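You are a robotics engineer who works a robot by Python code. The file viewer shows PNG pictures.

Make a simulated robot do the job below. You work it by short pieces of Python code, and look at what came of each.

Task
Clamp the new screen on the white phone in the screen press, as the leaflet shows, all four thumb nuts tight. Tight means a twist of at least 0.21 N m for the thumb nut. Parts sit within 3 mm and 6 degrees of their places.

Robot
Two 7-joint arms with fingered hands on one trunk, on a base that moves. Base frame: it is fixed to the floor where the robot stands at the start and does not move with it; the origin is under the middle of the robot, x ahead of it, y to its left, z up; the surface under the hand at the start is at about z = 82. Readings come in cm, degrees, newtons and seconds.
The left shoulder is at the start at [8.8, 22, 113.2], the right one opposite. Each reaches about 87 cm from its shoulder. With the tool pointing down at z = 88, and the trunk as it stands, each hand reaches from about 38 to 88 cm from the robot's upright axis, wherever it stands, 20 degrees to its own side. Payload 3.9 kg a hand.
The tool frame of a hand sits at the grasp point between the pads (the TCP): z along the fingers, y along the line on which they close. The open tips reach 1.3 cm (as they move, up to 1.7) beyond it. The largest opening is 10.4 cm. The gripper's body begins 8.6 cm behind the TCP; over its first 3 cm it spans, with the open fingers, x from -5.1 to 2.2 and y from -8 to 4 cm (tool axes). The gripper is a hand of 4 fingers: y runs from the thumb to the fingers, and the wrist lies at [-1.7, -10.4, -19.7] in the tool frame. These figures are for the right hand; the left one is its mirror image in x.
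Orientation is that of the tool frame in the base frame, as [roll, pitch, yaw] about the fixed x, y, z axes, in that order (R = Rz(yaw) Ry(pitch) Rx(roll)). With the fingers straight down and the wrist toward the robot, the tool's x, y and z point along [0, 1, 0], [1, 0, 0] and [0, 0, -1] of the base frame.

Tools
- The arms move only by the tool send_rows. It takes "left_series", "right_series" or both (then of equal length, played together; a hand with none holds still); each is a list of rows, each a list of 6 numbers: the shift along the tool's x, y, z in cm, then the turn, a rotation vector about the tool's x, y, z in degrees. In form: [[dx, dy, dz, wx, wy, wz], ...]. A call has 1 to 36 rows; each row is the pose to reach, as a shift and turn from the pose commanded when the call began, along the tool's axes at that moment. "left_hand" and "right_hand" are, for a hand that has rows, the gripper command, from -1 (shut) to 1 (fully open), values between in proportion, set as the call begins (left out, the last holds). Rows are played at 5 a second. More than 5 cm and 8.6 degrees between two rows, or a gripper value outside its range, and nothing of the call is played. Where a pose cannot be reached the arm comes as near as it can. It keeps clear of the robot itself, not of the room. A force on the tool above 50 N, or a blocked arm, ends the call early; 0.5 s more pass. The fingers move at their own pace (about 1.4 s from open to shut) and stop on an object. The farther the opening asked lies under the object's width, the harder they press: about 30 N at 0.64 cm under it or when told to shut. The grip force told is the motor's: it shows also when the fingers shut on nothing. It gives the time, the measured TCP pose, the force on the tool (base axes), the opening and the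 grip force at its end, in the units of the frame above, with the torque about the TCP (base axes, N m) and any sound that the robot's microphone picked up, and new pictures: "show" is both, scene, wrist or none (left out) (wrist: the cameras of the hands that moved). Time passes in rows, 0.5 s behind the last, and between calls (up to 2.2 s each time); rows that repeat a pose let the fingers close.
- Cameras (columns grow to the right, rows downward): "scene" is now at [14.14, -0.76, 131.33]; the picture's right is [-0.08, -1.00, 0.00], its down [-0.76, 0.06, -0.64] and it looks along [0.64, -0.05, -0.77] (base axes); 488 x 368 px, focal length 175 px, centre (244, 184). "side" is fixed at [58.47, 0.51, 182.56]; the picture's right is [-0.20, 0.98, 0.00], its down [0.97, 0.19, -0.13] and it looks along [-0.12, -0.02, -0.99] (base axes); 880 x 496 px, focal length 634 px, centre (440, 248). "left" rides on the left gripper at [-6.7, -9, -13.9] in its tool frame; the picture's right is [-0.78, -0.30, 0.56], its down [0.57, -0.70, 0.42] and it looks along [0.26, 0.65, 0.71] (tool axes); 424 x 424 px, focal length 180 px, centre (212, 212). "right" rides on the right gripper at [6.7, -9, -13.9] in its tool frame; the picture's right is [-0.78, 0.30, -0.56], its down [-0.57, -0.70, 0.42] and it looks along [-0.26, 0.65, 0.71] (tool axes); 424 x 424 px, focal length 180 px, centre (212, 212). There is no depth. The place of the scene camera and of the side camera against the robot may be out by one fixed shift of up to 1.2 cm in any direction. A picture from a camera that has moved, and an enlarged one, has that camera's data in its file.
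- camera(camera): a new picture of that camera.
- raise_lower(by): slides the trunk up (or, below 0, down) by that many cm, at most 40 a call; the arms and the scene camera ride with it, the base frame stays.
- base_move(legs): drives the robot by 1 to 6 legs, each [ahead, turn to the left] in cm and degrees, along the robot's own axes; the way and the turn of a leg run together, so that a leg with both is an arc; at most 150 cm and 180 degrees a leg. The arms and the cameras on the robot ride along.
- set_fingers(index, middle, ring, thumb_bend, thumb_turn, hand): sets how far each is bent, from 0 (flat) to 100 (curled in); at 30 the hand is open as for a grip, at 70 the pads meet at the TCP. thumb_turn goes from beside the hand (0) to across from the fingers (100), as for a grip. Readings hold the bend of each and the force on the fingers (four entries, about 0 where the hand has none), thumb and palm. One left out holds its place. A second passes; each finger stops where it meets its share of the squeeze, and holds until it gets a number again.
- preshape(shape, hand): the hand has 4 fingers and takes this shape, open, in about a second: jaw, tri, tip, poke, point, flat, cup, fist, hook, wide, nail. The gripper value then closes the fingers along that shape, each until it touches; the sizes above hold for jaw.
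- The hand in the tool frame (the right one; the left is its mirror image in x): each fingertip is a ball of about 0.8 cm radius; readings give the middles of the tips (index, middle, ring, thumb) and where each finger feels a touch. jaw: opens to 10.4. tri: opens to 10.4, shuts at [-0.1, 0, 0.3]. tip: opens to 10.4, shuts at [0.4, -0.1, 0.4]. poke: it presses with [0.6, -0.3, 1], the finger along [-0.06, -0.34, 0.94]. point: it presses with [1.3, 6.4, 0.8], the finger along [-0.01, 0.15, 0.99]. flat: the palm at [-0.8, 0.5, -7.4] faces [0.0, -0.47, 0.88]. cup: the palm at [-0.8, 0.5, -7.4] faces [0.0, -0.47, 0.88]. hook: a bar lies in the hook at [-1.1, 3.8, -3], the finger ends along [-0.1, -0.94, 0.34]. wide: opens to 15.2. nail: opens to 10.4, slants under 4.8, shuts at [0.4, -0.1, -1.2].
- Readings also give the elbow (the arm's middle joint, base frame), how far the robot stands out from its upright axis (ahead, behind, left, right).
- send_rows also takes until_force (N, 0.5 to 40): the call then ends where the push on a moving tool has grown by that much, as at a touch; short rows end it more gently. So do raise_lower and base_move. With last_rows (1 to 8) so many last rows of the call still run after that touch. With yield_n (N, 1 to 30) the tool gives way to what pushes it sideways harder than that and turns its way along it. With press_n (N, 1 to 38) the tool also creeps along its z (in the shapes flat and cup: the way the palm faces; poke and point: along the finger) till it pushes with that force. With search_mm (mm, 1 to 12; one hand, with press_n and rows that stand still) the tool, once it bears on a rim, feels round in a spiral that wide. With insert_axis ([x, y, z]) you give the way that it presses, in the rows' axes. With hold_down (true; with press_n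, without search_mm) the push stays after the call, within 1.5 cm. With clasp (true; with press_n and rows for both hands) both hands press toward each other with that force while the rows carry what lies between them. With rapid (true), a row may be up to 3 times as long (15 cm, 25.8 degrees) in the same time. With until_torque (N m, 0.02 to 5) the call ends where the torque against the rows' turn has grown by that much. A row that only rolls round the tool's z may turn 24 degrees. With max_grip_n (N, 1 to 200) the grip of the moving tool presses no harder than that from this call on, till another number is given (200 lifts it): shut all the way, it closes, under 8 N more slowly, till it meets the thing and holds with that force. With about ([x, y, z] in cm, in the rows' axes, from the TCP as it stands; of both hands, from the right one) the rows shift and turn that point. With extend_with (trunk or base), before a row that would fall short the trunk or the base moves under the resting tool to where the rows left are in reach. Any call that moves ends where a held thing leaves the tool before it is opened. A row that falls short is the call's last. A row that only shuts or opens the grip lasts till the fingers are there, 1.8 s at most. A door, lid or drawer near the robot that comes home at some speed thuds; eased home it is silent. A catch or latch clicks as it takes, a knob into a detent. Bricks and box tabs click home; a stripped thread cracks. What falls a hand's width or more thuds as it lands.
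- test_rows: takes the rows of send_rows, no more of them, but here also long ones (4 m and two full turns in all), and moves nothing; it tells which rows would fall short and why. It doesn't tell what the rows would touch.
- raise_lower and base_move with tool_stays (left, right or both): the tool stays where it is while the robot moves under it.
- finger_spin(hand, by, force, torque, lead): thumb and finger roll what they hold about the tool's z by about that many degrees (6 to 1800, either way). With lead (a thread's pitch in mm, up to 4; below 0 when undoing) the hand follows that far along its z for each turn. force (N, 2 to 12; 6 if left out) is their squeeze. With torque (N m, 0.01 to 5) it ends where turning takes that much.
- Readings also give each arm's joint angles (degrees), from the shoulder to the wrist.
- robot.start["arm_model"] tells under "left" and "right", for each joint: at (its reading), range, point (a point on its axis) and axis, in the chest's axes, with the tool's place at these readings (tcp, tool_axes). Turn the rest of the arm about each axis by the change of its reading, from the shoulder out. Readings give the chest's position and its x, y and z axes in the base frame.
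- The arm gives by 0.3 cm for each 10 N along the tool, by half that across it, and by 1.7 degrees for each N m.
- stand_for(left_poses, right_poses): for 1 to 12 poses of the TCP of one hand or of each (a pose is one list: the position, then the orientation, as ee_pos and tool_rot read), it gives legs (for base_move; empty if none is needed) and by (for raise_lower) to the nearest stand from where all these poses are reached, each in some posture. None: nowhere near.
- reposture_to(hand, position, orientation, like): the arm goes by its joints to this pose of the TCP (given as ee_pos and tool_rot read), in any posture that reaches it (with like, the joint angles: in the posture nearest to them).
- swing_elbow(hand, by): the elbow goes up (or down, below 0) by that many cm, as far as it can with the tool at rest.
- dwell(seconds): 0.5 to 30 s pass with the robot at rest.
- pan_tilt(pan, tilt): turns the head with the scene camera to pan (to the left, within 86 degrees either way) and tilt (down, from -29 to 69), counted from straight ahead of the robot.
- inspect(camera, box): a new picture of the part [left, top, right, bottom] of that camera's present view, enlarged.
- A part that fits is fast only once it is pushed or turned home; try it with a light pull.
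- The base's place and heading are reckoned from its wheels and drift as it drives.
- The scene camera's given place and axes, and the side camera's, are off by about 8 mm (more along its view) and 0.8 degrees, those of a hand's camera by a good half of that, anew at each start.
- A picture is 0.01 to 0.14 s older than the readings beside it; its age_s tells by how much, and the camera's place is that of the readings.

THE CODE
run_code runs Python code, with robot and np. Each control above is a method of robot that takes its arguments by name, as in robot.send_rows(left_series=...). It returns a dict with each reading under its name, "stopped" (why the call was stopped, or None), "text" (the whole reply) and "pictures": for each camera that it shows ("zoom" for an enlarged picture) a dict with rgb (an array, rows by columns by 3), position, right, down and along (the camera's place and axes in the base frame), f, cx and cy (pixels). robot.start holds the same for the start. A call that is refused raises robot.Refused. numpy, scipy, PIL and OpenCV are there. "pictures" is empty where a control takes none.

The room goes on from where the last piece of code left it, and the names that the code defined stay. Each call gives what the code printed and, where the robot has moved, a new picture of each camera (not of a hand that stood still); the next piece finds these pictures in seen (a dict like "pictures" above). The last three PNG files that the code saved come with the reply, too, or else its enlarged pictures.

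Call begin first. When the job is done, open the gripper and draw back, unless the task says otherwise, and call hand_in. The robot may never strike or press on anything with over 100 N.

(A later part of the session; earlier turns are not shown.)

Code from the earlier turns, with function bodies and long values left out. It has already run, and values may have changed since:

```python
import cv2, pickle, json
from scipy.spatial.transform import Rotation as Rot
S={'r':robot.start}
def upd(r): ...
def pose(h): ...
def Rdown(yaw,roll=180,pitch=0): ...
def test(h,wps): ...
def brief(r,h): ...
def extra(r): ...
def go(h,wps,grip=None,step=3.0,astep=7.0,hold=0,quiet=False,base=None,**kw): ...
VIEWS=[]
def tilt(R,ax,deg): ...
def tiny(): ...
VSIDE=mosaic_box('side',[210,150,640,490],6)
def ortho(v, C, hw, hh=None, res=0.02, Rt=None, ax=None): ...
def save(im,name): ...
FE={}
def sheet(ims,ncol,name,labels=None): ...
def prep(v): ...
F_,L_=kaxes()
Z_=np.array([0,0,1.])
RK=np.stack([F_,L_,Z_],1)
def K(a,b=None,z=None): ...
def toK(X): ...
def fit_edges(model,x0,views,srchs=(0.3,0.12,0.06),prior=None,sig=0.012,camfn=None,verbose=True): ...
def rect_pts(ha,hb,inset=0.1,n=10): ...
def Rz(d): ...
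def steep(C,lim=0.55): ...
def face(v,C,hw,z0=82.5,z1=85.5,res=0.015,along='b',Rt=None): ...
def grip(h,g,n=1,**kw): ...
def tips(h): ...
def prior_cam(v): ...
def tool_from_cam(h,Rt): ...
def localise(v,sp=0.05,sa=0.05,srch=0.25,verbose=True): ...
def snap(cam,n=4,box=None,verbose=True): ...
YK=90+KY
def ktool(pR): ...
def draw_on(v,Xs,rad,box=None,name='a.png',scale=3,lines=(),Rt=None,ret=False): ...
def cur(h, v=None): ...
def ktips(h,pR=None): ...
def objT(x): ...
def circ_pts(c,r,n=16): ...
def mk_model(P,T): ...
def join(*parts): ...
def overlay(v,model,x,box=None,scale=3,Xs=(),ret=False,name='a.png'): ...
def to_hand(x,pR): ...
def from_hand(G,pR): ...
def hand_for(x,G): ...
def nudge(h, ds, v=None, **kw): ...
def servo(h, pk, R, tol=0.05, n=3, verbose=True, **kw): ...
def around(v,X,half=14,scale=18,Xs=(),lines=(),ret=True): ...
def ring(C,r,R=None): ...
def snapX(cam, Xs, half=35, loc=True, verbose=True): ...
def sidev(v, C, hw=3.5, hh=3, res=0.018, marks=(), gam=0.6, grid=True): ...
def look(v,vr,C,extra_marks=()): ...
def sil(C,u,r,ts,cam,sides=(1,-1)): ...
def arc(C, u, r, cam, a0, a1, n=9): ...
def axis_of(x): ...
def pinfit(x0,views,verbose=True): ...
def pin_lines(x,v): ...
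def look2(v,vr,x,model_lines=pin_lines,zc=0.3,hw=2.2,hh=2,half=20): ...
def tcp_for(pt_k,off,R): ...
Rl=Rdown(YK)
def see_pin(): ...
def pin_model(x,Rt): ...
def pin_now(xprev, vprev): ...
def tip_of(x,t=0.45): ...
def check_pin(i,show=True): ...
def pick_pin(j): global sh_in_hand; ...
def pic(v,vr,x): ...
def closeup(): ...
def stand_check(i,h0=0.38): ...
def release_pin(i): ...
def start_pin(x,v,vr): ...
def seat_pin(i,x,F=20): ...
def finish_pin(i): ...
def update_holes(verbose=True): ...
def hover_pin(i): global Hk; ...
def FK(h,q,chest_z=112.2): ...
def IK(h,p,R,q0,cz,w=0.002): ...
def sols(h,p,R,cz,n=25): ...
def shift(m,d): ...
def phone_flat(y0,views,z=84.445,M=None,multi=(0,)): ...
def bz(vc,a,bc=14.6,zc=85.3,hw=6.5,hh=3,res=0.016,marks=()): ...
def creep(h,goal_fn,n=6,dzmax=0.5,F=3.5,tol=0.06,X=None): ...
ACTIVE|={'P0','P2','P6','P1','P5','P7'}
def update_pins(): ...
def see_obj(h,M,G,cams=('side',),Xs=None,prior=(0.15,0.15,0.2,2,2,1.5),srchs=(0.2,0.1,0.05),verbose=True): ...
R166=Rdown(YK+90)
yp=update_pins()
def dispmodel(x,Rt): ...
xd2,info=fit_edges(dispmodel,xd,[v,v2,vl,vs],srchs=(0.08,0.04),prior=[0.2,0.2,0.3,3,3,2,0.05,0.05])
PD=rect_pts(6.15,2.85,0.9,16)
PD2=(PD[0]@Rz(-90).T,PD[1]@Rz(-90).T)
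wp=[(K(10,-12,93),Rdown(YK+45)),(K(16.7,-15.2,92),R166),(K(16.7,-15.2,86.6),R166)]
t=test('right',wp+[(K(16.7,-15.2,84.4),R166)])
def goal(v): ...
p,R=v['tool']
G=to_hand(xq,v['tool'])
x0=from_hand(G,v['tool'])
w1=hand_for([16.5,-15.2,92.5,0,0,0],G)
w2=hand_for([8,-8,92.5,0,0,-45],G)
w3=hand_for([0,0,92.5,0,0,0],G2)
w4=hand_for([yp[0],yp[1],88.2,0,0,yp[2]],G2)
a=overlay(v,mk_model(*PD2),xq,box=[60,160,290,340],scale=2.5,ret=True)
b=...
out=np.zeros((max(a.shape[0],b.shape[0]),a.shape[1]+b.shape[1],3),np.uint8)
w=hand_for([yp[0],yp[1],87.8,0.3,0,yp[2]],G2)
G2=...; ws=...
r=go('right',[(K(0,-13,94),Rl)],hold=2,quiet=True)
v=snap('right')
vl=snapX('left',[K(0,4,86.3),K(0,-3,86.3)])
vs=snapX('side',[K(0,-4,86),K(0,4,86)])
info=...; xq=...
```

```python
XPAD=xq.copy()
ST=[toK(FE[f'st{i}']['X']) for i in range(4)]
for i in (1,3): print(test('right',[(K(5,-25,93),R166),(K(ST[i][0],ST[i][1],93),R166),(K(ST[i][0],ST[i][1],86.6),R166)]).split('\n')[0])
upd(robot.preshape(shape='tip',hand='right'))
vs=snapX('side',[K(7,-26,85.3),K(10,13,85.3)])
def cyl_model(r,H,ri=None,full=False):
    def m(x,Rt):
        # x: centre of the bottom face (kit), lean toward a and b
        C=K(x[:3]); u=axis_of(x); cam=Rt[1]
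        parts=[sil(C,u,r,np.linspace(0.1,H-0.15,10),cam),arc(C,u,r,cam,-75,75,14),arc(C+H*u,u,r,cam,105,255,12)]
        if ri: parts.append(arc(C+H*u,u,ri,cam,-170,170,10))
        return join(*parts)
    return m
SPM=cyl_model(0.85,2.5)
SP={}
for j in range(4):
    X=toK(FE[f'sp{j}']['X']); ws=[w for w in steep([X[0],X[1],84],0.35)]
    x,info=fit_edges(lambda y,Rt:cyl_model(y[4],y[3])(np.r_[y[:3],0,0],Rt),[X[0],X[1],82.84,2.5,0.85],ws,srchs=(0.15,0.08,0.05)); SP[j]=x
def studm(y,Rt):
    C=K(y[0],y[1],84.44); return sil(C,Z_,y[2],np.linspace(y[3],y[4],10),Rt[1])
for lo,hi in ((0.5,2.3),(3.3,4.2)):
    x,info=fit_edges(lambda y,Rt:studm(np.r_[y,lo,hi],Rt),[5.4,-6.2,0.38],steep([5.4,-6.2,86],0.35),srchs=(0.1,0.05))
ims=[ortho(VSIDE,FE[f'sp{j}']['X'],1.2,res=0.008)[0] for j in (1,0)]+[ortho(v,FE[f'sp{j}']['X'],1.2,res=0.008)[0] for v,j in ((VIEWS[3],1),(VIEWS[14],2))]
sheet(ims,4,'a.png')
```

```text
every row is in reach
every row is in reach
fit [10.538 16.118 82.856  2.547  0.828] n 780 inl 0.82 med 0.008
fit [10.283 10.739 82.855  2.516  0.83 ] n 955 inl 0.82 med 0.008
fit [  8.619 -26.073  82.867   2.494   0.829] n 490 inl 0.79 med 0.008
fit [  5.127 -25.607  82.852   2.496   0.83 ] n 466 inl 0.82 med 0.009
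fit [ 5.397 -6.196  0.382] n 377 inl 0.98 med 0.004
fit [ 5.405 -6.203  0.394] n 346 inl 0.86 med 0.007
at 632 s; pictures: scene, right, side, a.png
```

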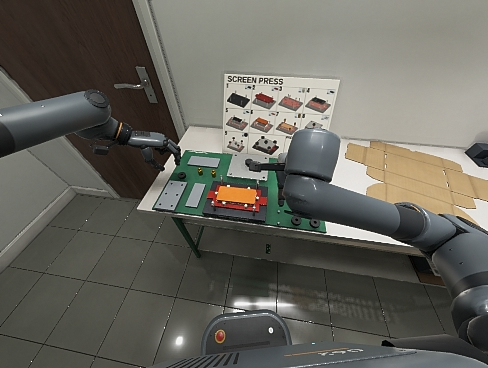

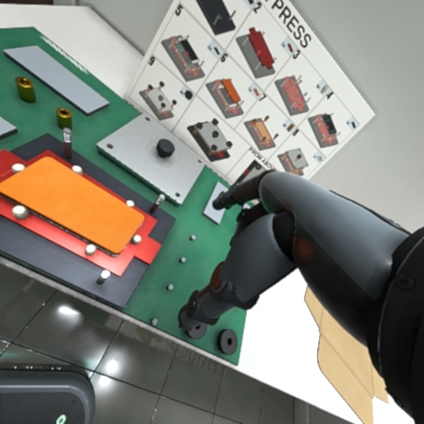

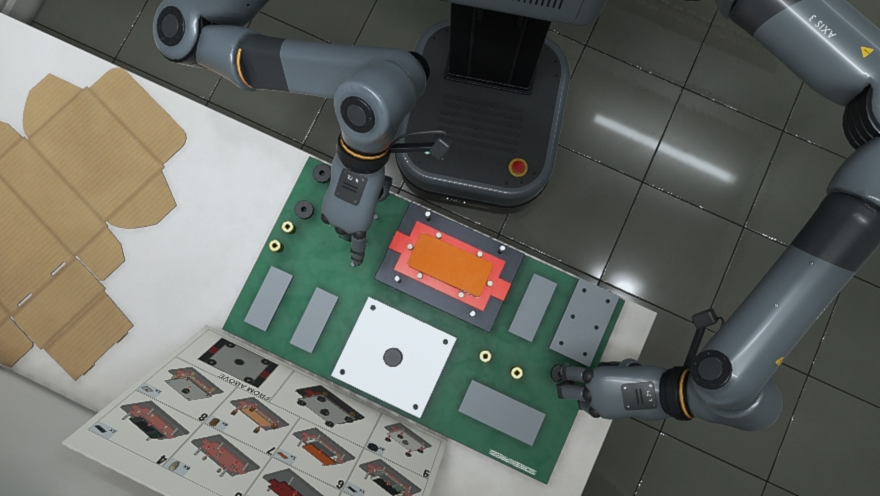

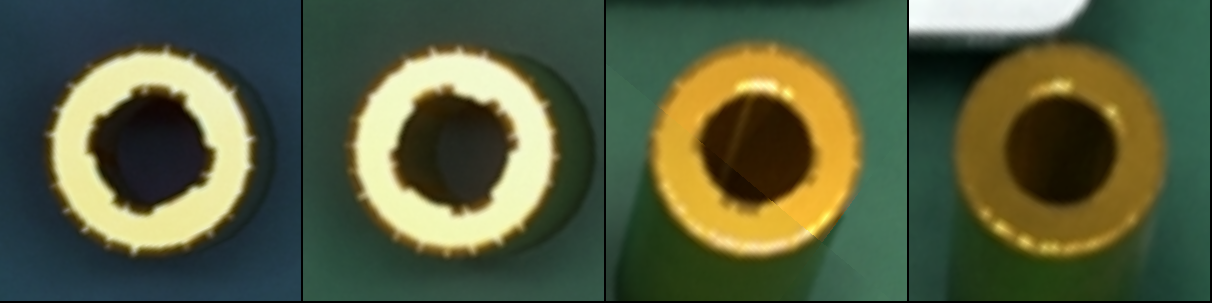

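```python
SPM=cyl_model(0.83,2.5)
OTHER={'left':'right','right':'left'}
def pinch_mid(h): return np.array([-0.42 if h=='left' else 0.42,0.0,0.35])
def pick_cyl(h,Ck,ztip,R,gopen,F,zsafe=92.5,via=()):
    tg=toK(K(Ck[0],Ck[1],ztip)-R@pinch_mid(h)); c=cur(h)
    wp=[(np.r_[c[0][:2],max(zsafe,c[0][2])],c[1])]+list(via)+[(K(tg[0],tg[1],zsafe),R),(K(tg+[0,0,2.4]),R)]
    t=test(h,wp+[(K(tg),R)]); assert t.startswith('every'),t
    r=go(h,wp,base=c,grip=gopen,step=2.5,hold=3,quiet=True); assert not r['stopped']
    print('opening',r[h+'_opening'],tips(h)[[0,3]].tolist())
    v=snapX(h,[K(Ck)],verbose=False); d=tg-toK(v['tool'][0])
    r=nudge(h,[[d[0],d[1],-0.3],[d[0],d[1],d[2]+0.1]],step=0.3,until_force=2.5,hold=1,quiet=True); assert not r['stopped']
    for k in range(4):
        v=snapX(h,[K(Ck)],verbose=False); d=tg-toK(v['tool'][0])
        if np.abs(d[:2]).max()<0.06 and abs(d[2])<0.12: break
        r=nudge(h,[d*[0.6,0.6,0.8]],step=0.1,until_force=2.5,hold=1,quiet=True)
    print('before pinch',toK(v['tool'][0])-tg)
    r=grip(h,-1,6,max_grip_n=F); print('pinch',r[h+'_opening'],r[h+'_finger forces'],tips(h)[[0,3]].tolist(),r.get(h+'_mean force'))
    v=snapX(h,[K(Ck)],verbose=False)
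    assert r[h+'_finger forces'][0]>F*0.4 and r[h+'_finger forces'][4]>F*0.4
    return v
def carry(x,vprev,pR):
    Rp=vprev['tool'][1]; C=pR[0]+pR[1]@(Rp.T@(K(x[:3])-vprev['tool'][0])); u=RK.T@(pR[1]@(Rp.T@axis_of(x)))
    return np.r_[toK(C),np.degrees(u[:2]/u[2])]
def see_cyl(h,M,x,vprev,H,srchs=(0.12,0.07,0.04),prior=(0.1,0.1,0.1,3,3),cams=None,verbose=True):
    x0=carry(x,vprev,cur(h)); C=K(x0[:3])+[0,0,H/2]
    v=snapX(h,[C],verbose=False); ws=[snapX(c_,[C],verbose=False) for c_ in (cams or [OTHER[h]])]
    x0=carry(x,vprev,v['tool'])
    xx,info=fit_edges(M,x0,[v]+ws,srchs=srchs,prior=prior,verbose=verbose)
    return xx,v,ws,x0
def pic_cyl(M,x,v,w,H,hw=2.4,half=24):
    ml=lambda x,v:[np.array([p-0.025*t,p+0.025*t]) for p,t in zip(*M(x,v['Rt'])[:2])]
    return look2(v,w,x,model_lines=ml,zc=H/2-0.3,hw=hw,hh=hw,half=half)
def hover_over(h,x,v,Sk,zbot,R,zsafe=93.5,via=()):
    off=v['tool'][1].T@(K(x[:3])-v['tool'][0]); tg=K(Sk[0],Sk[1],zbot)-R@off; c=cur(h)
    zs=max(zsafe,tg[2]+0.5)
    wp=[(np.r_[c[0][:2],zs],c[1])]+list(via)+[(np.r_[tg[:2],zs],R),(tg,R)]
    t=test(h,wp); assert t.startswith('every'),t
    r=go(h,wp,base=c,step=1.5,astep=6,hold=2,quiet=True); assert not r['stopped']; print('carried',r[h+'_opening'],r[h+'_finger forces'])
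ACTIVE-={'sp3'}
x=np.r_[SP[3][:2],82.85,0,0]
v=pick_cyl('right',x[:3],84.75,R166,-0.4,5,via=[(K(3,-19,93),Rdown(YK+45))])
x,info=fit_edges(lambda y,Rt:SPM(np.r_[y,82.85,0,0],Rt),x[:2],[v],srchs=(0.2,0.1,0.05),prior=[0.2,0.2]); x=np.r_[x,82.85,0,0]
r=nudge('right',[[0,0,1.5]],step=0.3,hold=2,quiet=True); print(r['right_finger forces'],r.get('right_mean force'))
hover_over('right',x,v,ST[1],89.75,R166)
x,v,ws,x0=see_cyl('right',SPM,x,v,2.5,srchs=(0.2,0.1,0.05)); print('pred',x0,'stud',ST[1])
save(cv2.resize(pic_cyl(SPM,x,v,ws[0],2.5),None,fx=1.4,fy=1.4),'a.png')
```

```text
opening 3.08 [[0.93, 2.18, 0.45], [-0.02, -2.44, 0.25]]
before pinch [-0.048  0.026 -0.011]
pinch 0.98 [5.5, 0.1, 0.0, 0.0, 5.4, 0.1] [[0.83, 1.32, 0.47], [-0.1, -1.51, 0.31]] [-0.04, 0.17, 0.14]
fit [  5.235 -25.676] n 24 inl 0.75 med 0.005
[5.5, 0.1, 0.0, 0.0, 5.4, 0.1] [0.14, -0.02, -0.17]
Traceback (most recent call last):
  File "code94", line 45, in <module>
    hover_over('right',x,v,ST[1],89.75,R166)
    ~~~~~~~~~~^^^^^^^^^^^^^^^^^^^^^^^^^^^^^^
  File "code94", line 39, in hover_over
    r=go(h,wp,base=c,step=1.5,astep=6,hold=2,quiet=True); assert not r['stopped']; print('carried',r[h+'_opening'],r[h+'_finger forces'])
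                                                                 ^^^^^^^^^^^^^^^^
AssertionError
at 649 s; pictures: scene, right, side, 4699_zoom.png, 4700_zoom.png, 4701_zoom.png
```

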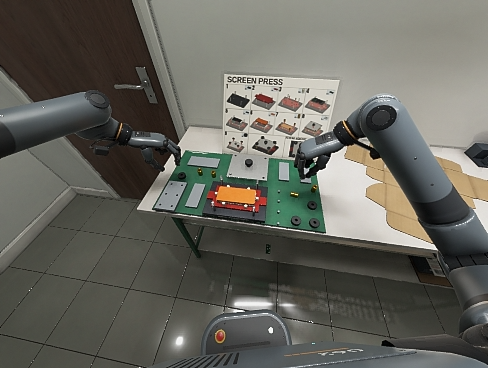

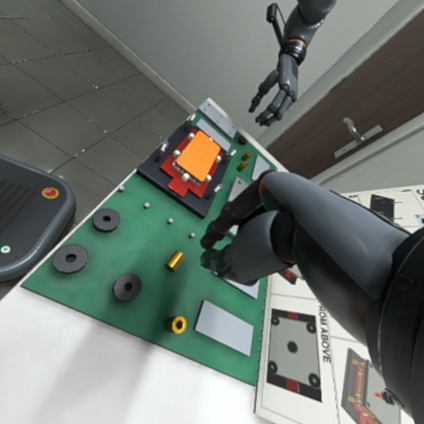

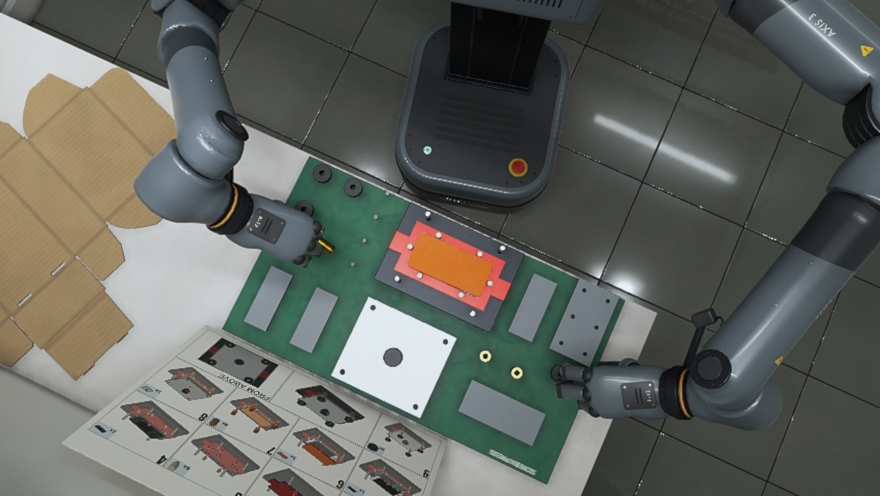

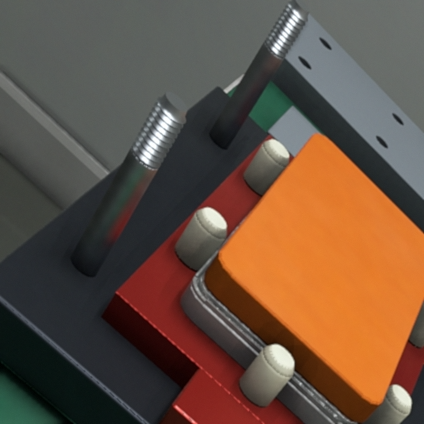

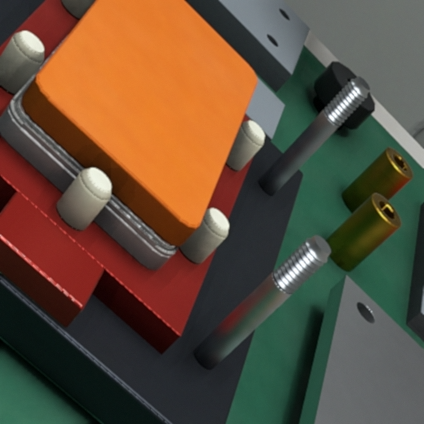

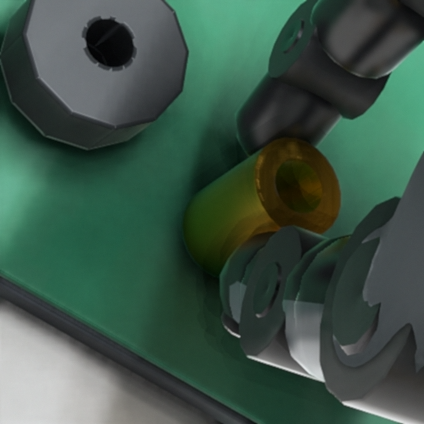

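```python
print(S['r']['stopped']); extra(S['r']); print(ktool(pose('right')),tips('right')[[0,3]])
r=grip('right',-0.3,3)
c=cur('right'); r=go('right',[(c[0]+RK@np.array([4,-8,2]),c[1])],hold=2,quiet=True)
vs=snapX('side',[K(4,-19,83.7),K(-2,-22,84)]); v=snap('right')
a=ortho(vs,K(3,-20,83.68),8,7,res=0.025)[0]; b=ortho(v,K(3,-20,83.68),8,7,res=0.025)[0]
sheet([a,b],2,'a.png')
```

```text
stopped in row 10 (right hand): the held thing left the tool; the commanded pose is now the measured one
   >> right joints allow a turn about the tool's z of: [170.0, -160.0] | heard: thud | stopped in row 10 (right hand): the held thing left the tool; the commanded pose is now the measured one
(array([  5.585, -20.402,  93.65 ]), array([ 0.235, -0.236, 89.82 ])) [[ 0.65  0.62  0.37]
 [ 0.06 -0.85  0.33]]
  loc right: n=19 med=0.017 max=0.075 shift [-0.046 -0.114  0.032  0.011  0.005 -0.014]
at 652 s; pictures: scene, right, side, a.png
```

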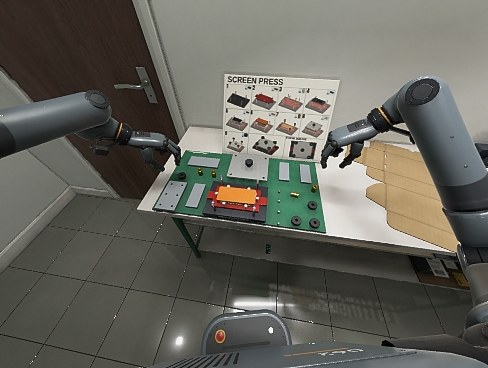

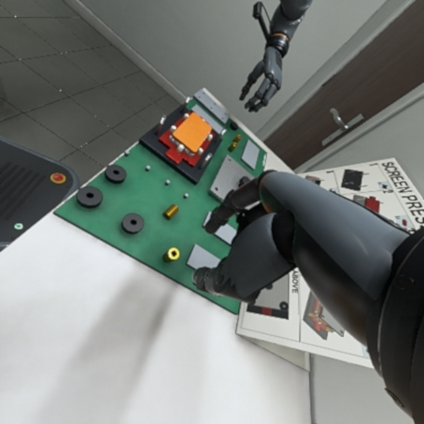

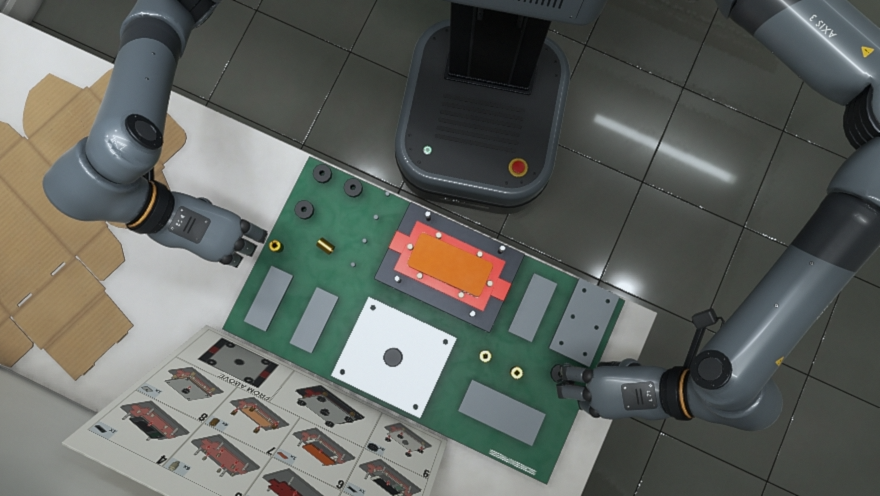

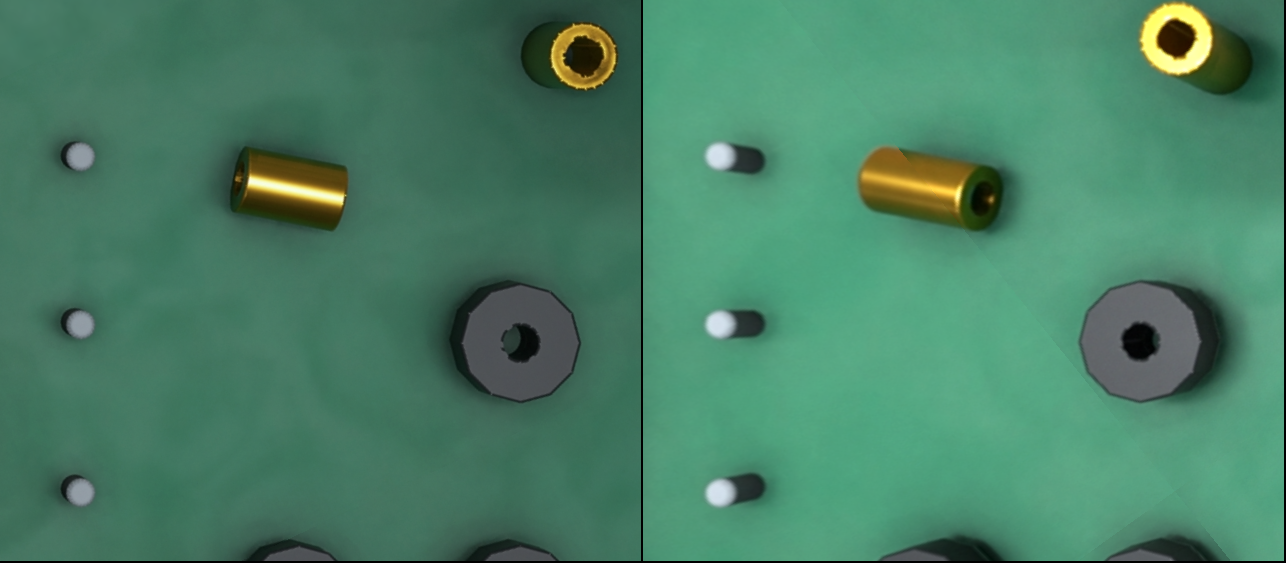

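```python
upd(robot.preshape(shape='tri',hand='right'))
SHAPE={'right':'tri','left':'tri'}
def pinch_mid(h):
    s=-1 if h=='left' else 1
    return np.array([0.42*s,0.0,0.35]) if SHAPE[h]=='tip' else np.array([-0.08*s,0.1,0.35])
ACTIVE-={'sp2'}
x=np.r_[SP[2][:2],82.85,0,0]
v=pick_cyl('right',x[:3],84.65,R166,-0.4,6); print(tips('right')[[0,1,3]])
x,info=fit_edges(lambda y,Rt:SPM(np.r_[y,82.85,0,0],Rt),x[:2],[v],srchs=(0.25,0.1,0.05),prior=[0.2,0.2]); x=np.r_[x,82.85,0,0]
r=nudge('right',[[0,0,0.45]],step=0.15,hold=1,quiet=True)
ims=[]
for k in range(3):
    x,v,ws,x0=see_cyl('right',SPM,x,v,2.5,cams=['scene','left'],srchs=(0.15,0.08,0.05)); print('   drift',x-x0,S['r']['right_finger forces'],tips('right')[[0,1,3]].tolist())
    if k in (0,2): ims.append(pic_cyl(SPM,x,v,ws[0],2.5))
    if k<2: upd(robot.dwell(seconds=2.5))
sheet(ims,2,'a.png')
```

```text
opening 3.24 [[0.9, 2.26, 0.33], [0.0, -2.55, 0.31]]
before pinch [0.015 0.031 0.119]
pinch 1.11 [1.8, 2.0, 0.0, 0.0, 3.3, 0.1] [[0.84, 1.26, 0.32], [0.0, -1.51, 0.26]] [-0.02, -0.1, -0.3]
Traceback (most recent call last):
  File "code96", line 9, in <module>
    v=pick_cyl('right',x[:3],84.65,R166,-0.4,6); print(tips('right')[[0,1,3]])
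  File "code94", line 20, in pick_cyl
    assert r[h+'_finger forces'][0]>F*0.4 and r[h+'_finger forces'][4]>F*0.4
           ^^^^^^^^^^^^^^^^^^^^^^^^^^^^^^^^^^^^^^^^^^^^^^^^^^^^^^^^^^^^^^^^^
AssertionError
at 661 s; pictures: scene, right, side, 4770_zoom.png, 4771_zoom.png, 4772_zoom.png
```

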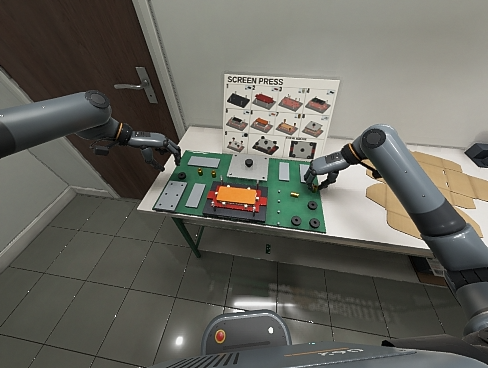

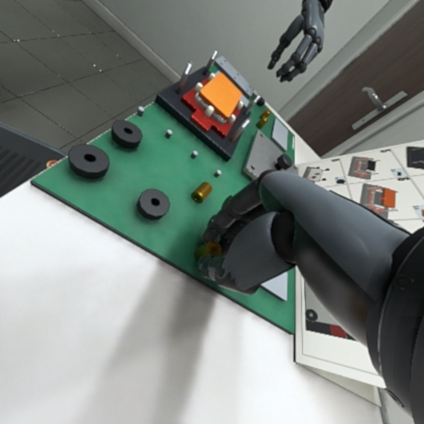

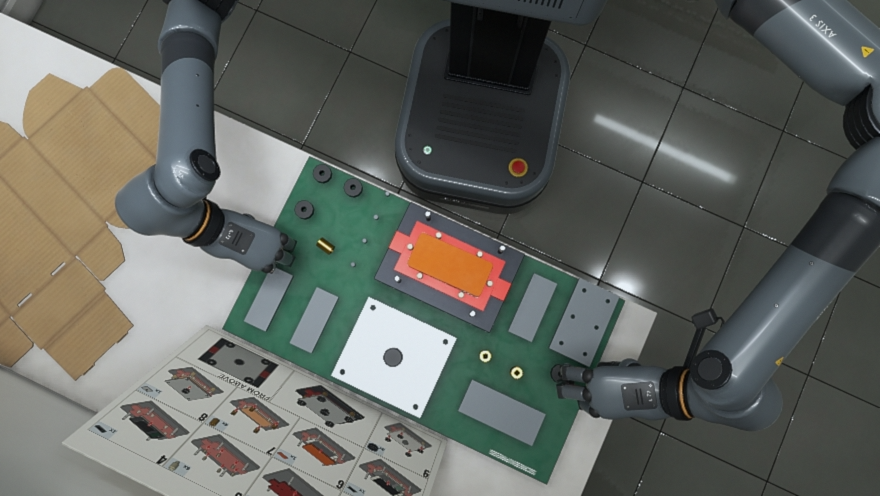

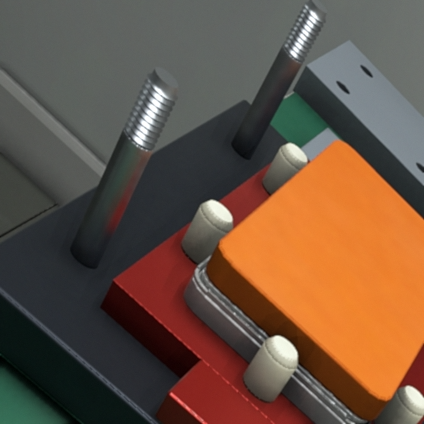

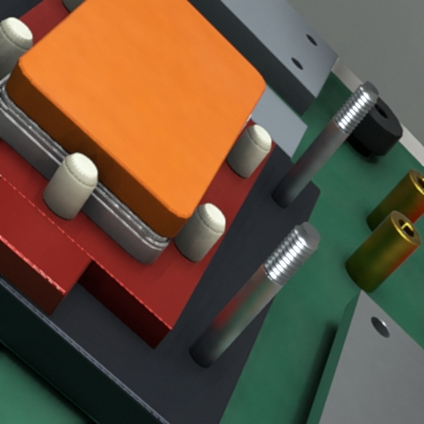

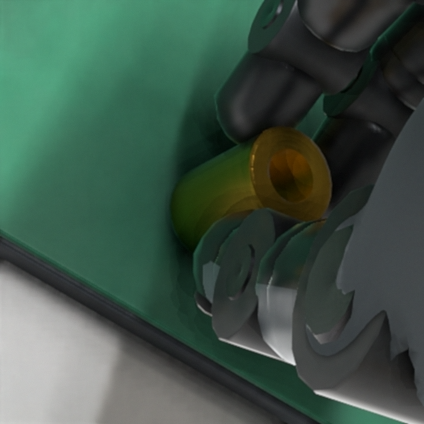

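```python
tiny()
v=snapX('right',[K(x[:3])+[0,0,1.2]],verbose=False); print(tips('right')[[0,1,3]])
x,info=fit_edges(lambda y,Rt:SPM(np.r_[y,82.85,0,0],Rt),x[:2],[v],srchs=(0.25,0.1,0.05),prior=[0.2,0.2]); x=np.r_[x,82.85,0,0]
r=nudge('right',[[0,0,0.45]],step=0.15,hold=1,quiet=True)
ims=[]
for k in range(3):
    x,v,ws,x0=see_cyl('right',SPM,x,v,2.5,cams=['scene','left'],srchs=(0.15,0.08,0.05)); print('   drift',x-x0,S['r']['right_finger forces'],tips('right')[[0,1,3]].tolist())
    if k in (0,2): ims.append(pic_cyl(SPM,x,v,ws[0],2.5))
    if k<2: upd(robot.dwell(seconds=3))
sheet(ims,2,'t.png')
```

```text
[[ 0.84  1.26  0.32]
 [-1.09  0.81  0.41]
 [ 0.   -1.51  0.26]]
fit [  8.5   -26.118] n 28 inl 0.71 med 0.010
fit [  8.549 -26.054  83.169   0.472   1.761] n 97 inl 0.63 med 0.016
   drift [ 0.016 -0.053 -0.061  0.476  1.771] [2.0, 2.0, 0.1, 0.0, 3.4, 0.0] [[0.84, 1.26, 0.32], [-1.17, 0.81, 0.36], [0.11, -1.51, 0.28]]
fit [  8.463 -26.064  83.22    3.926   1.284] n 102 inl 0.58 med 0.020
   drift [-0.086 -0.007  0.063  3.444 -0.486] [2.9, 2.2, 0.1, 0.0, 4.2, 0.0] [[0.85, 1.13, 0.33], [-1.17, 0.81, 0.36], [-0.01, -1.48, 0.29]]
fit [  8.462 -26.065  83.222   3.976   1.3  ] n 99 inl 0.56 med 0.020
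   drift [ 0.001 -0.001  0.002  0.056  0.018] [2.9, 2.2, 0.0, 0.1, 4.3, 0.0] [[0.85, 1.13, 0.33], [-1.17, 0.81, 0.36], [-0.01, -1.48, 0.29]]
at 669 s; pictures: scene, right, side, t.png
```

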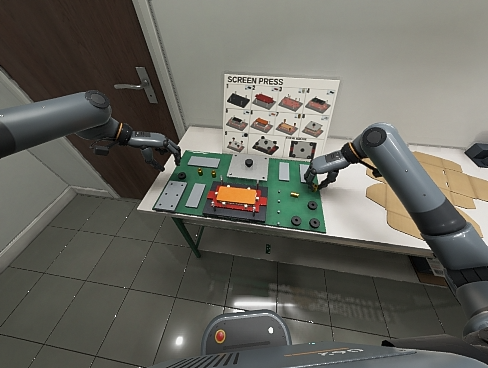

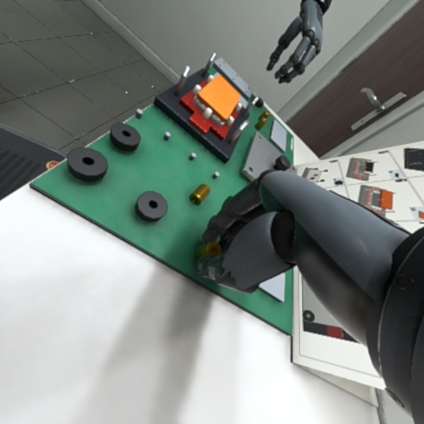

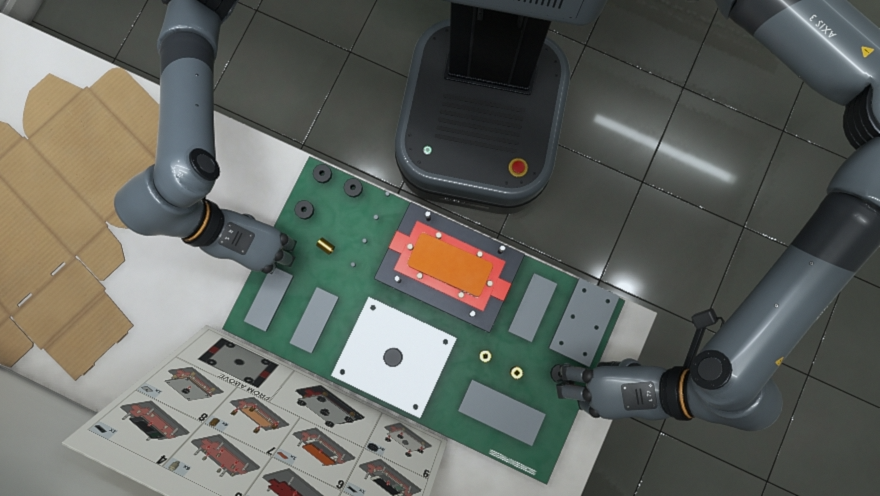

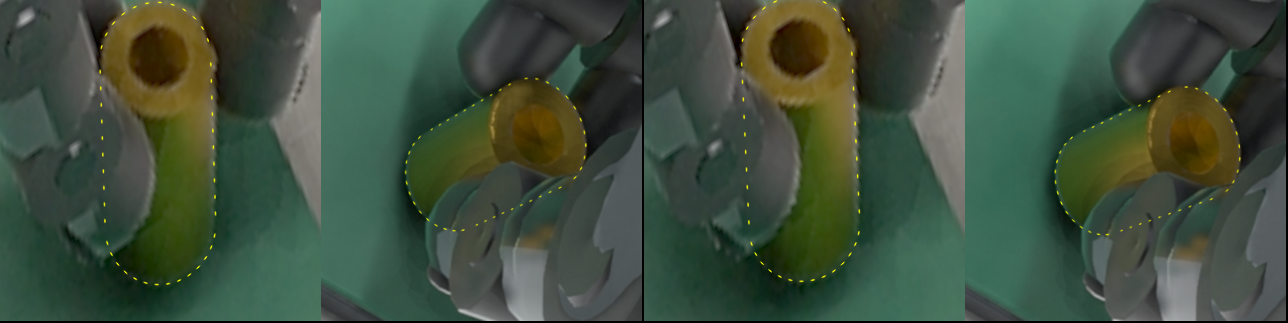

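```python
tiny()
def level_R(x,v,R):
    # hand orientation near R that makes the held cylinder upright
    ut=v['tool'][1].T@axis_of(x); u=R@ut; ax=np.cross(u,Z_); s=np.linalg.norm(ax)
    return R if s<1e-6 else Rot.from_rotvec(ax/s*np.arcsin(s)).as_matrix()@R
def hover_over(h,x,v,Sk,zbot,R,zsafe=90.2,via=()):
    # zsafe: height of the bottom face while travelling
    off=v['tool'][1].T@(K(x[:3])-v['tool'][0]); c=cur(h); R=level_R(x,v,R)
    tg=K(Sk[0],Sk[1],zbot)-R@off; zs=max(zsafe,zbot)-(R@off)[2]
    wp=[(np.r_[c[0][:2],zs],c[1])]+list(via)+[(np.r_[tg[:2],zs],R),(tg,R)]
    t=test(h,wp); assert t.startswith('every'),t
    r=go(h,wp,base=c,step=1.4,astep=6,hold=2,quiet=True); assert not r['stopped'],r['stopped']; print('carried',r[h+'_opening'],r[h+'_finger forces'])
hover_over('right',x,v,ST[1],89.75,R166)
x,v,ws,x0=see_cyl('right',SPM,x,v,2.5,srchs=(0.2,0.1,0.05),cams=['left','scene']); print('pred',x0,'stud',ST[1])
sheet([pic_cyl(SPM,x,v,ws[0],2.5),pic_cyl(SPM,x,v,ws[1],2.5)[:,:321*2]],2,'t.png')
```

```text
carried 0.98 [2.7, 2.1, 0.0, 0.1, 3.8, 0.0]
fit [ 5.154 -6.208 89.713 -0.257  0.374] n 107 inl 0.82 med 0.010
pred [ 5.185 -6.219 89.68  -0.027  0.047] stud [ 5.397 -6.196 88.989]
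at 673 s; pictures: scene, right, side, t.png
```

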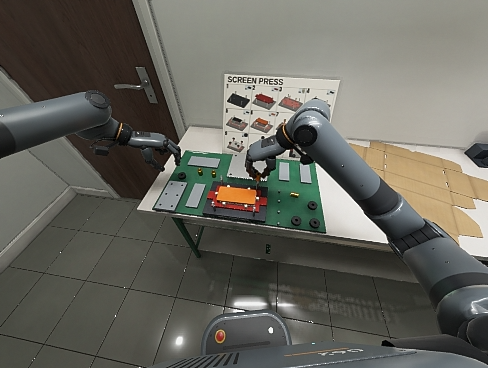

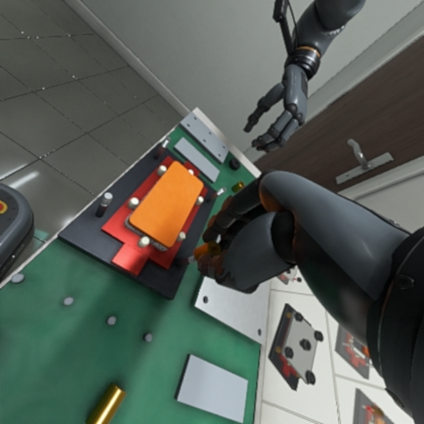

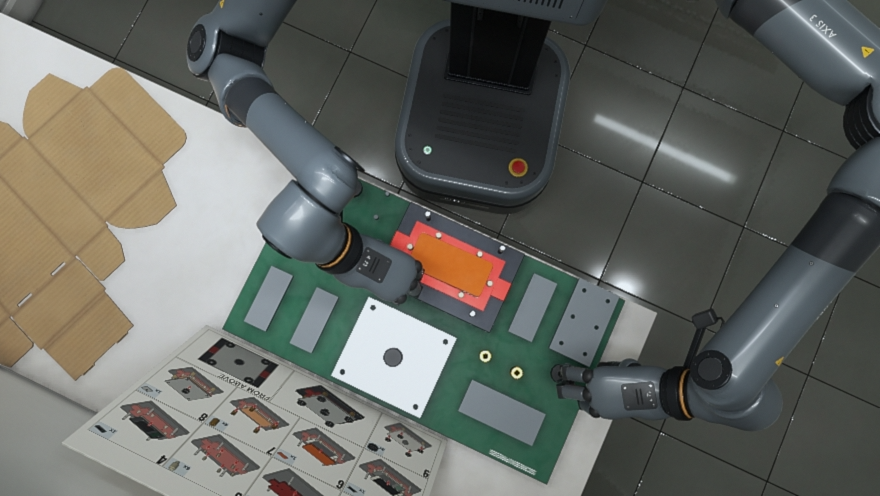

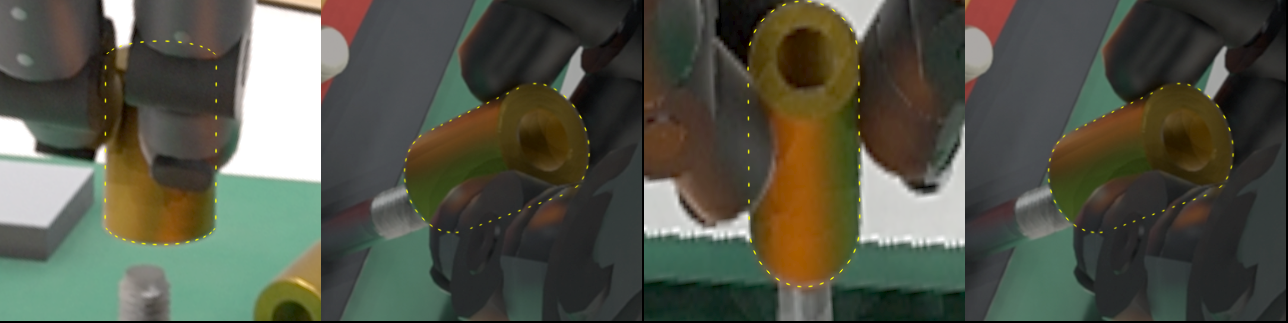

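```python
tiny()
def put_on_stud(h,M,H,x,v,Sk,cams,ztop_hover=89.3,tol=0.045):
    for k in range(9):
        e=x[:2]-Sk[:2]
        if np.hypot(*e)<tol and x[2]<ztop_hover+0.12: break
        r=nudge(h,[[-0.6*e[0],-0.6*e[1],max(-0.3,min(0,ztop_hover-x[2]))]],hold=1,quiet=True)
        x,v,ws,x0=see_cyl(h,M,x,v,H,cams=cams,verbose=False); print('  ',x-np.r_[Sk[:2],0,0,0])
    assert np.hypot(*(x[:2]-Sk[:2]))<0.08
    return x,v
def slide_spacer(h,x,v,Sk,cams,zend=84.95):
    for dz in (0.7,0.7,1.2,1.2,1.2,1.2):
        e=x[:2]+np.radians(x[3:5])*min(2.0,max(0,89-x[2]))-Sk[:2]; dz=min(dz,x[2]-zend)
        if dz<0.15: break
        r=nudge(h,[[-0.5*e[0],-0.5*e[1],-0.1],[-0.5*e[0],-0.5*e[1],-dz]],step=0.12 if x[2]>88.4 else 0.25,hold=1,until_force=2.5,quiet=True)
        x,v,ws,x0=see_cyl(h,SPM,x,v,2.5,cams=cams,verbose=False,srchs=(0.15,0.08,0.05)); print('  ',x-np.r_[Sk[:2],0,0,0],r['stopped'] is not None,r[h+'_ft_force'])
        if r['stopped']: break
    return x,v,ws
def let_go(h,g=-0.5,up=6):
    r=grip(h,g,4); extra(r)
    r=nudge(h,[[0,0,1],[0,0,up]],step=0.8,hold=1,until_force=4,quiet=True); print('up',r['stopped'])
def check_spacer(i,cams):
    C=K(ST[i][0],ST[i][1],85.7); ws=[snapX(c_,[C],verbose=False) for c_ in cams]
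    x,info=fit_edges(SPM,[ST[i][0],ST[i][1],84.45,0,0],ws,srchs=(0.2,0.1,0.05),prior=[0.1,0.1,0.3,2,2])
    return [sidev(w,C+[0,0,0.8],hw=2,hh=3,res=0.02,marks=[np.array([p-0.025*t,p+0.025*t]) for p,t in zip(*SPM(x,w['Rt']))]) for w in ws]
cams=['left','scene']
x,v=put_on_stud('right',SPM,2.5,x,v,ST[1],cams)
x,v,ws=slide_spacer('right',x,v,ST[1],cams)
assert x[2]<86.0
let_go('right')
sheet(check_spacer(1,['right','left','scene']),3,'t.png')
```

```text
[-0.113  0.037 89.375 -0.554  0.214]
   [ 0.013 -0.057 89.352 -0.358  0.218]
   [ 0.012 -0.045 89.359 -0.44   0.321]
   [ 0.019  0.081 89.218 -0.424  0.204]
   [ 0.076 -0.071 89.157 -3.162  1.214]
   [ 0.018 -0.1   89.122 -3.307  1.71 ]
   [-0.005  0.069 89.179 -3.564  0.518]
   [ 0.021 -0.014 89.157 -3.563  0.667]
   [ 0.05  -0.052 88.452 -2.744  1.91 ] False [0.3, -0.3, -0.1]
   [ 0.051  0.041 87.764 -3.458  2.756] False [-0.2, -0.2, -0.6]
   [-0.025 -0.094 86.578 -0.753  1.86 ] False [1.9, 0.5, 1.3]
   [ 0.04  -0.032 85.461 -1.849  2.493] False [1.0, -0.2, -0.7]
   [-0.085 -0.053 84.852  2.007 -0.039] True [0.3, 0.9, -1.1]
   >> right joints allow a turn about the tool's z of: [120.0, -170.0]
up None
fit [ 5.346 -6.215 84.443  0.    -0.334] n 105 inl 0.78 med 0.013
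at 691 s; pictures: scene, right, side, t.png
```

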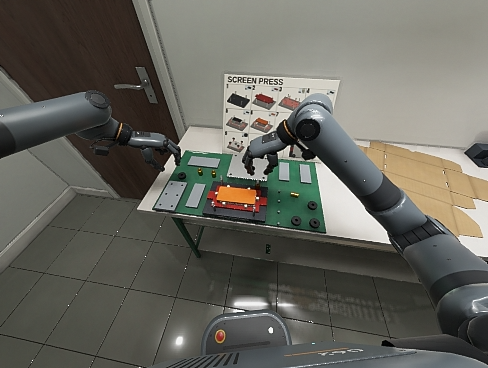

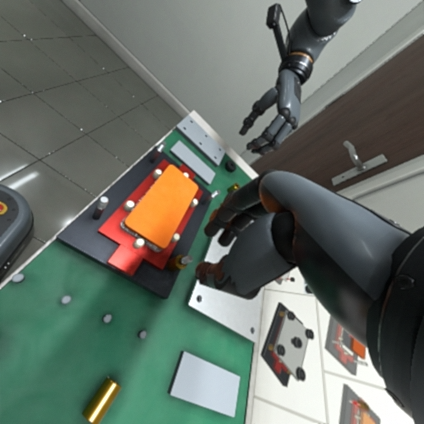

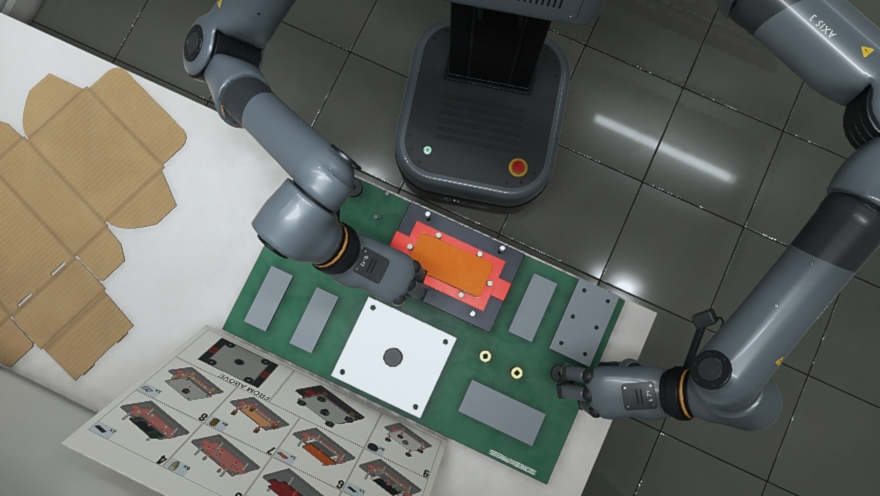

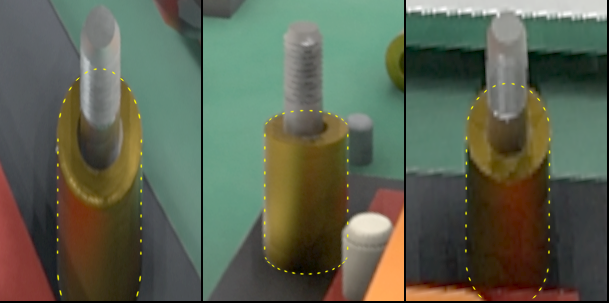

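```python
tiny()
ROBS=(K(11,-22,91),tilt(Rdown(YK+62),F_,8))
t=test('right',[(K(8,-14,94),Rdown(YK+75)),ROBS]); print(t.split('\n')[0]); assert t.startswith('every')
r=go('right',[(K(8,-14,94),Rdown(YK+75)),ROBS],grip=-0.5,hold=1,quiet=True)
Rm45=Rdown(YK-45); Rm90=Rdown(YK-90)
print(S['r']['left_shape'])
ACTIVE-={'sp1'}
def pick_cyl(h,Ck,ztip,R,gopen,F,zsafe=92.5,via=()):
    tg=toK(K(Ck[0],Ck[1],ztip)-R@pinch_mid(h)); c=cur(h)
    wp=[(np.r_[c[0][:2],max(zsafe,c[0][2])],c[1])]+list(via)+[(K(tg[0],tg[1],zsafe),R),(K(tg+[0,0,2.4]),R)]
    t=test(h,wp+[(K(tg),R)]); assert t.startswith('every'),t
    r=go(h,wp,base=c,grip=gopen,step=2.5,hold=3,quiet=True); assert not r['stopped']
    print('opening',r[h+'_opening'],tips(h)[[0,1,3]].tolist())
    v=snapX(h,[K(Ck)],verbose=False); d=tg-toK(v['tool'][0])
    r=nudge(h,[[d[0],d[1],-0.3],[d[0],d[1],d[2]+0.1]],step=0.3,until_force=2.5,hold=1,quiet=True); assert not r['stopped']
    for k in range(4):
        v=snapX(h,[K(Ck)],verbose=False); d=tg-toK(v['tool'][0])
        if np.abs(d[:2]).max()<0.06 and abs(d[2])<0.12: break
        r=nudge(h,[d*[0.6,0.6,0.8]],step=0.1,until_force=2.5,hold=1,quiet=True)
    print('before pinch',toK(v['tool'][0])-tg)
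    r=grip(h,-1,9,max_grip_n=F); print('pinch',r[h+'_opening'],r[h+'_finger forces'],tips(h)[[0,1,3]].tolist(),r.get(h+'_mean force'))
    v=snapX(h,[K(Ck)],verbose=False)
    return v
def pick_spacer(h,Ck,R,cams,via=()):
    x=np.r_[Ck[:2],82.85,0,0]
    v=pick_cyl(h,x[:3],84.65,R,-0.4,6,via=via)
    ff=S['r'][h+'_finger forces']; assert min(ff[0],ff[1])>0.8 and ff[4]>2,ff
    x,info=fit_edges(lambda y,Rt:SPM(np.r_[y,82.85,0,0],Rt),x[:2],[v],srchs=(0.25,0.1,0.05),prior=[0.2,0.2]); x=np.r_[x,82.85,0,0]
    r=nudge(h,[[0,0,0.45]],step=0.15,hold=6,quiet=True)
    for k in range(2):
        x,v,ws,x0=see_cyl(h,SPM,x,v,2.5,cams=cams,srchs=(0.15,0.08,0.05)); print('   drift',x-x0,S['r'][h+'_finger forces'])
        if k==0: upd(robot.dwell(seconds=2.5))
    save(pic_cyl(SPM,x,v,ws[0],2.5),'t.png')
    assert np.abs((x-x0)[:3]).max()<0.12 and min(S['r'][h+'_finger forces'][:2])>0.8
    return x,v
cams=['right','scene']
x,v=pick_spacer('left',SP[1],Rm45,cams)
```

```text
every row is in reach
tri
opening 3.07 [[-0.77, 2.25, 0.38], [1.16, 2.43, 0.41], [0.05, -2.39, 0.33]]
before pinch [0.031 0.025 0.065]
pinch 0.81 [2.5, 3.5, 0.1, 0.0, 5.8, 0.0] [[-0.82, 1.32, 0.34], [1.09, 1.1, 0.48], [-0.03, -1.15, 0.26]] [0.04, 0.09, 0.03]
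fit [10.408 10.615] n 25 inl 0.72 med 0.012
fit [10.268 10.737 83.327  2.666 -1.284] n 93 inl 0.73 med 0.012
   drift [-0.098  0.036  0.057  2.661 -1.309] [2.5, 3.5, 0.0, 0.1, 5.8, 0.0]
fit [10.268 10.744 83.328  3.001 -1.252] n 93 inl 0.80 med 0.013
   drift [-0.001  0.006  0.     0.347  0.024] [2.5, 3.7, 0.0, 0.0, 5.8, 0.0]
at 706 s; pictures: scene, right, left, side, t.png
```

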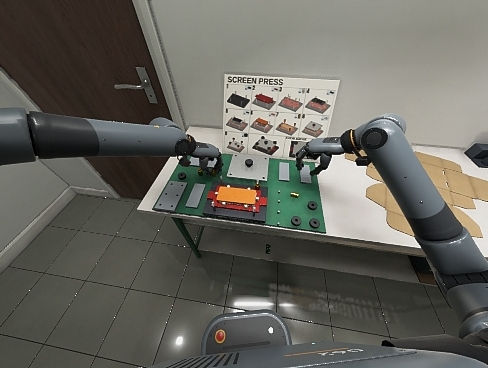

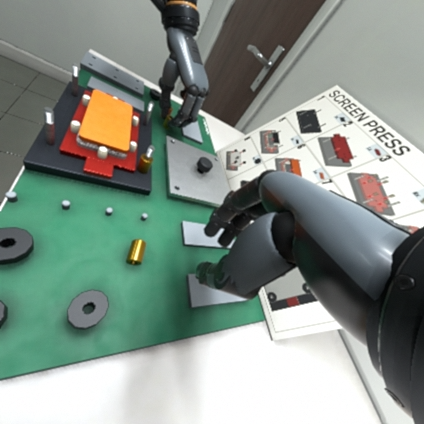

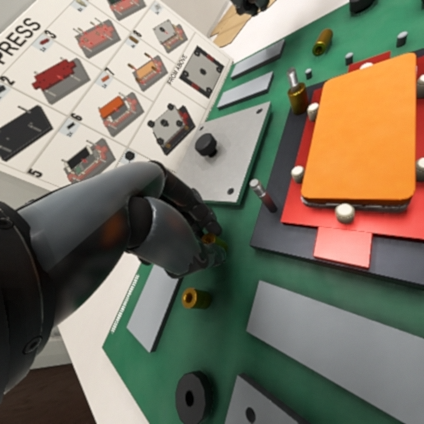

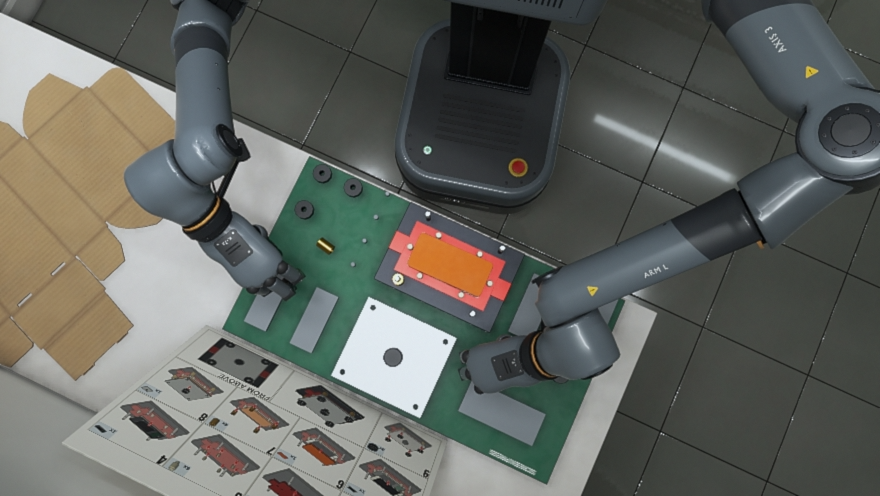

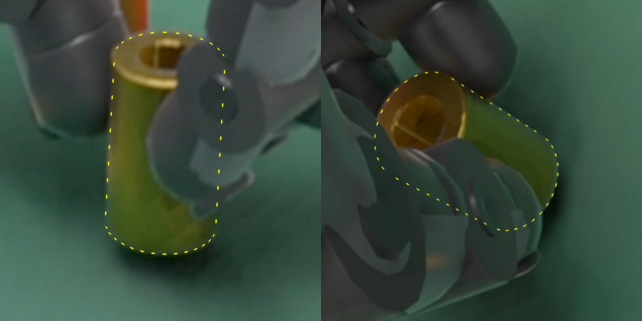

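```python
tiny()
import inspect as _ins
print(x, cams, ACTIVE, SHAPE)
```

```text
[10.268 10.744 83.328  3.001 -1.252] ['right', 'scene'] {'pg1', 'nut2', 'P2', 'th3', 'nut3', 'P0', 'th1', 'th2', 'P7', 'P1', 'nut0', 'th0', 'st2', 'pg0', 'nut1', 'sp0', 'st0', 'st1', 'pg3', 'P5', 'st3', 'pg2', 'P6'} {'right': 'tri', 'left': 'tri'}
at 706 s; pictures: t.png
```

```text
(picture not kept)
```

```python
tiny()
ACTIVE-={'sp1'}
hover_over('left',x,v,ST[0],89.75,Rm45)
ACTIVE-={'st0'}
x,v,ws,x0=see_cyl('left',SPM,x,v,2.5,srchs=(0.2,0.1,0.05),cams=cams)
print(x-np.r_[ST[0][:2],0,0,0], x-x0)
save(pic_cyl(SPM,x,v,ws[0],2.5),'t.png')
```

```text
carried 0.81 [2.5, 3.6, 0.0, 0.1, 5.7, 0.0]
fit [ 5.329  6.208 89.792 -0.824 -0.486] n 97 inl 0.67 med 0.013
[-0.069  0.012 89.792 -0.824 -0.486] [ 0.013  0.023  0.03  -0.73  -0.463]
at 709 s; pictures: scene, left, side, t.png
```

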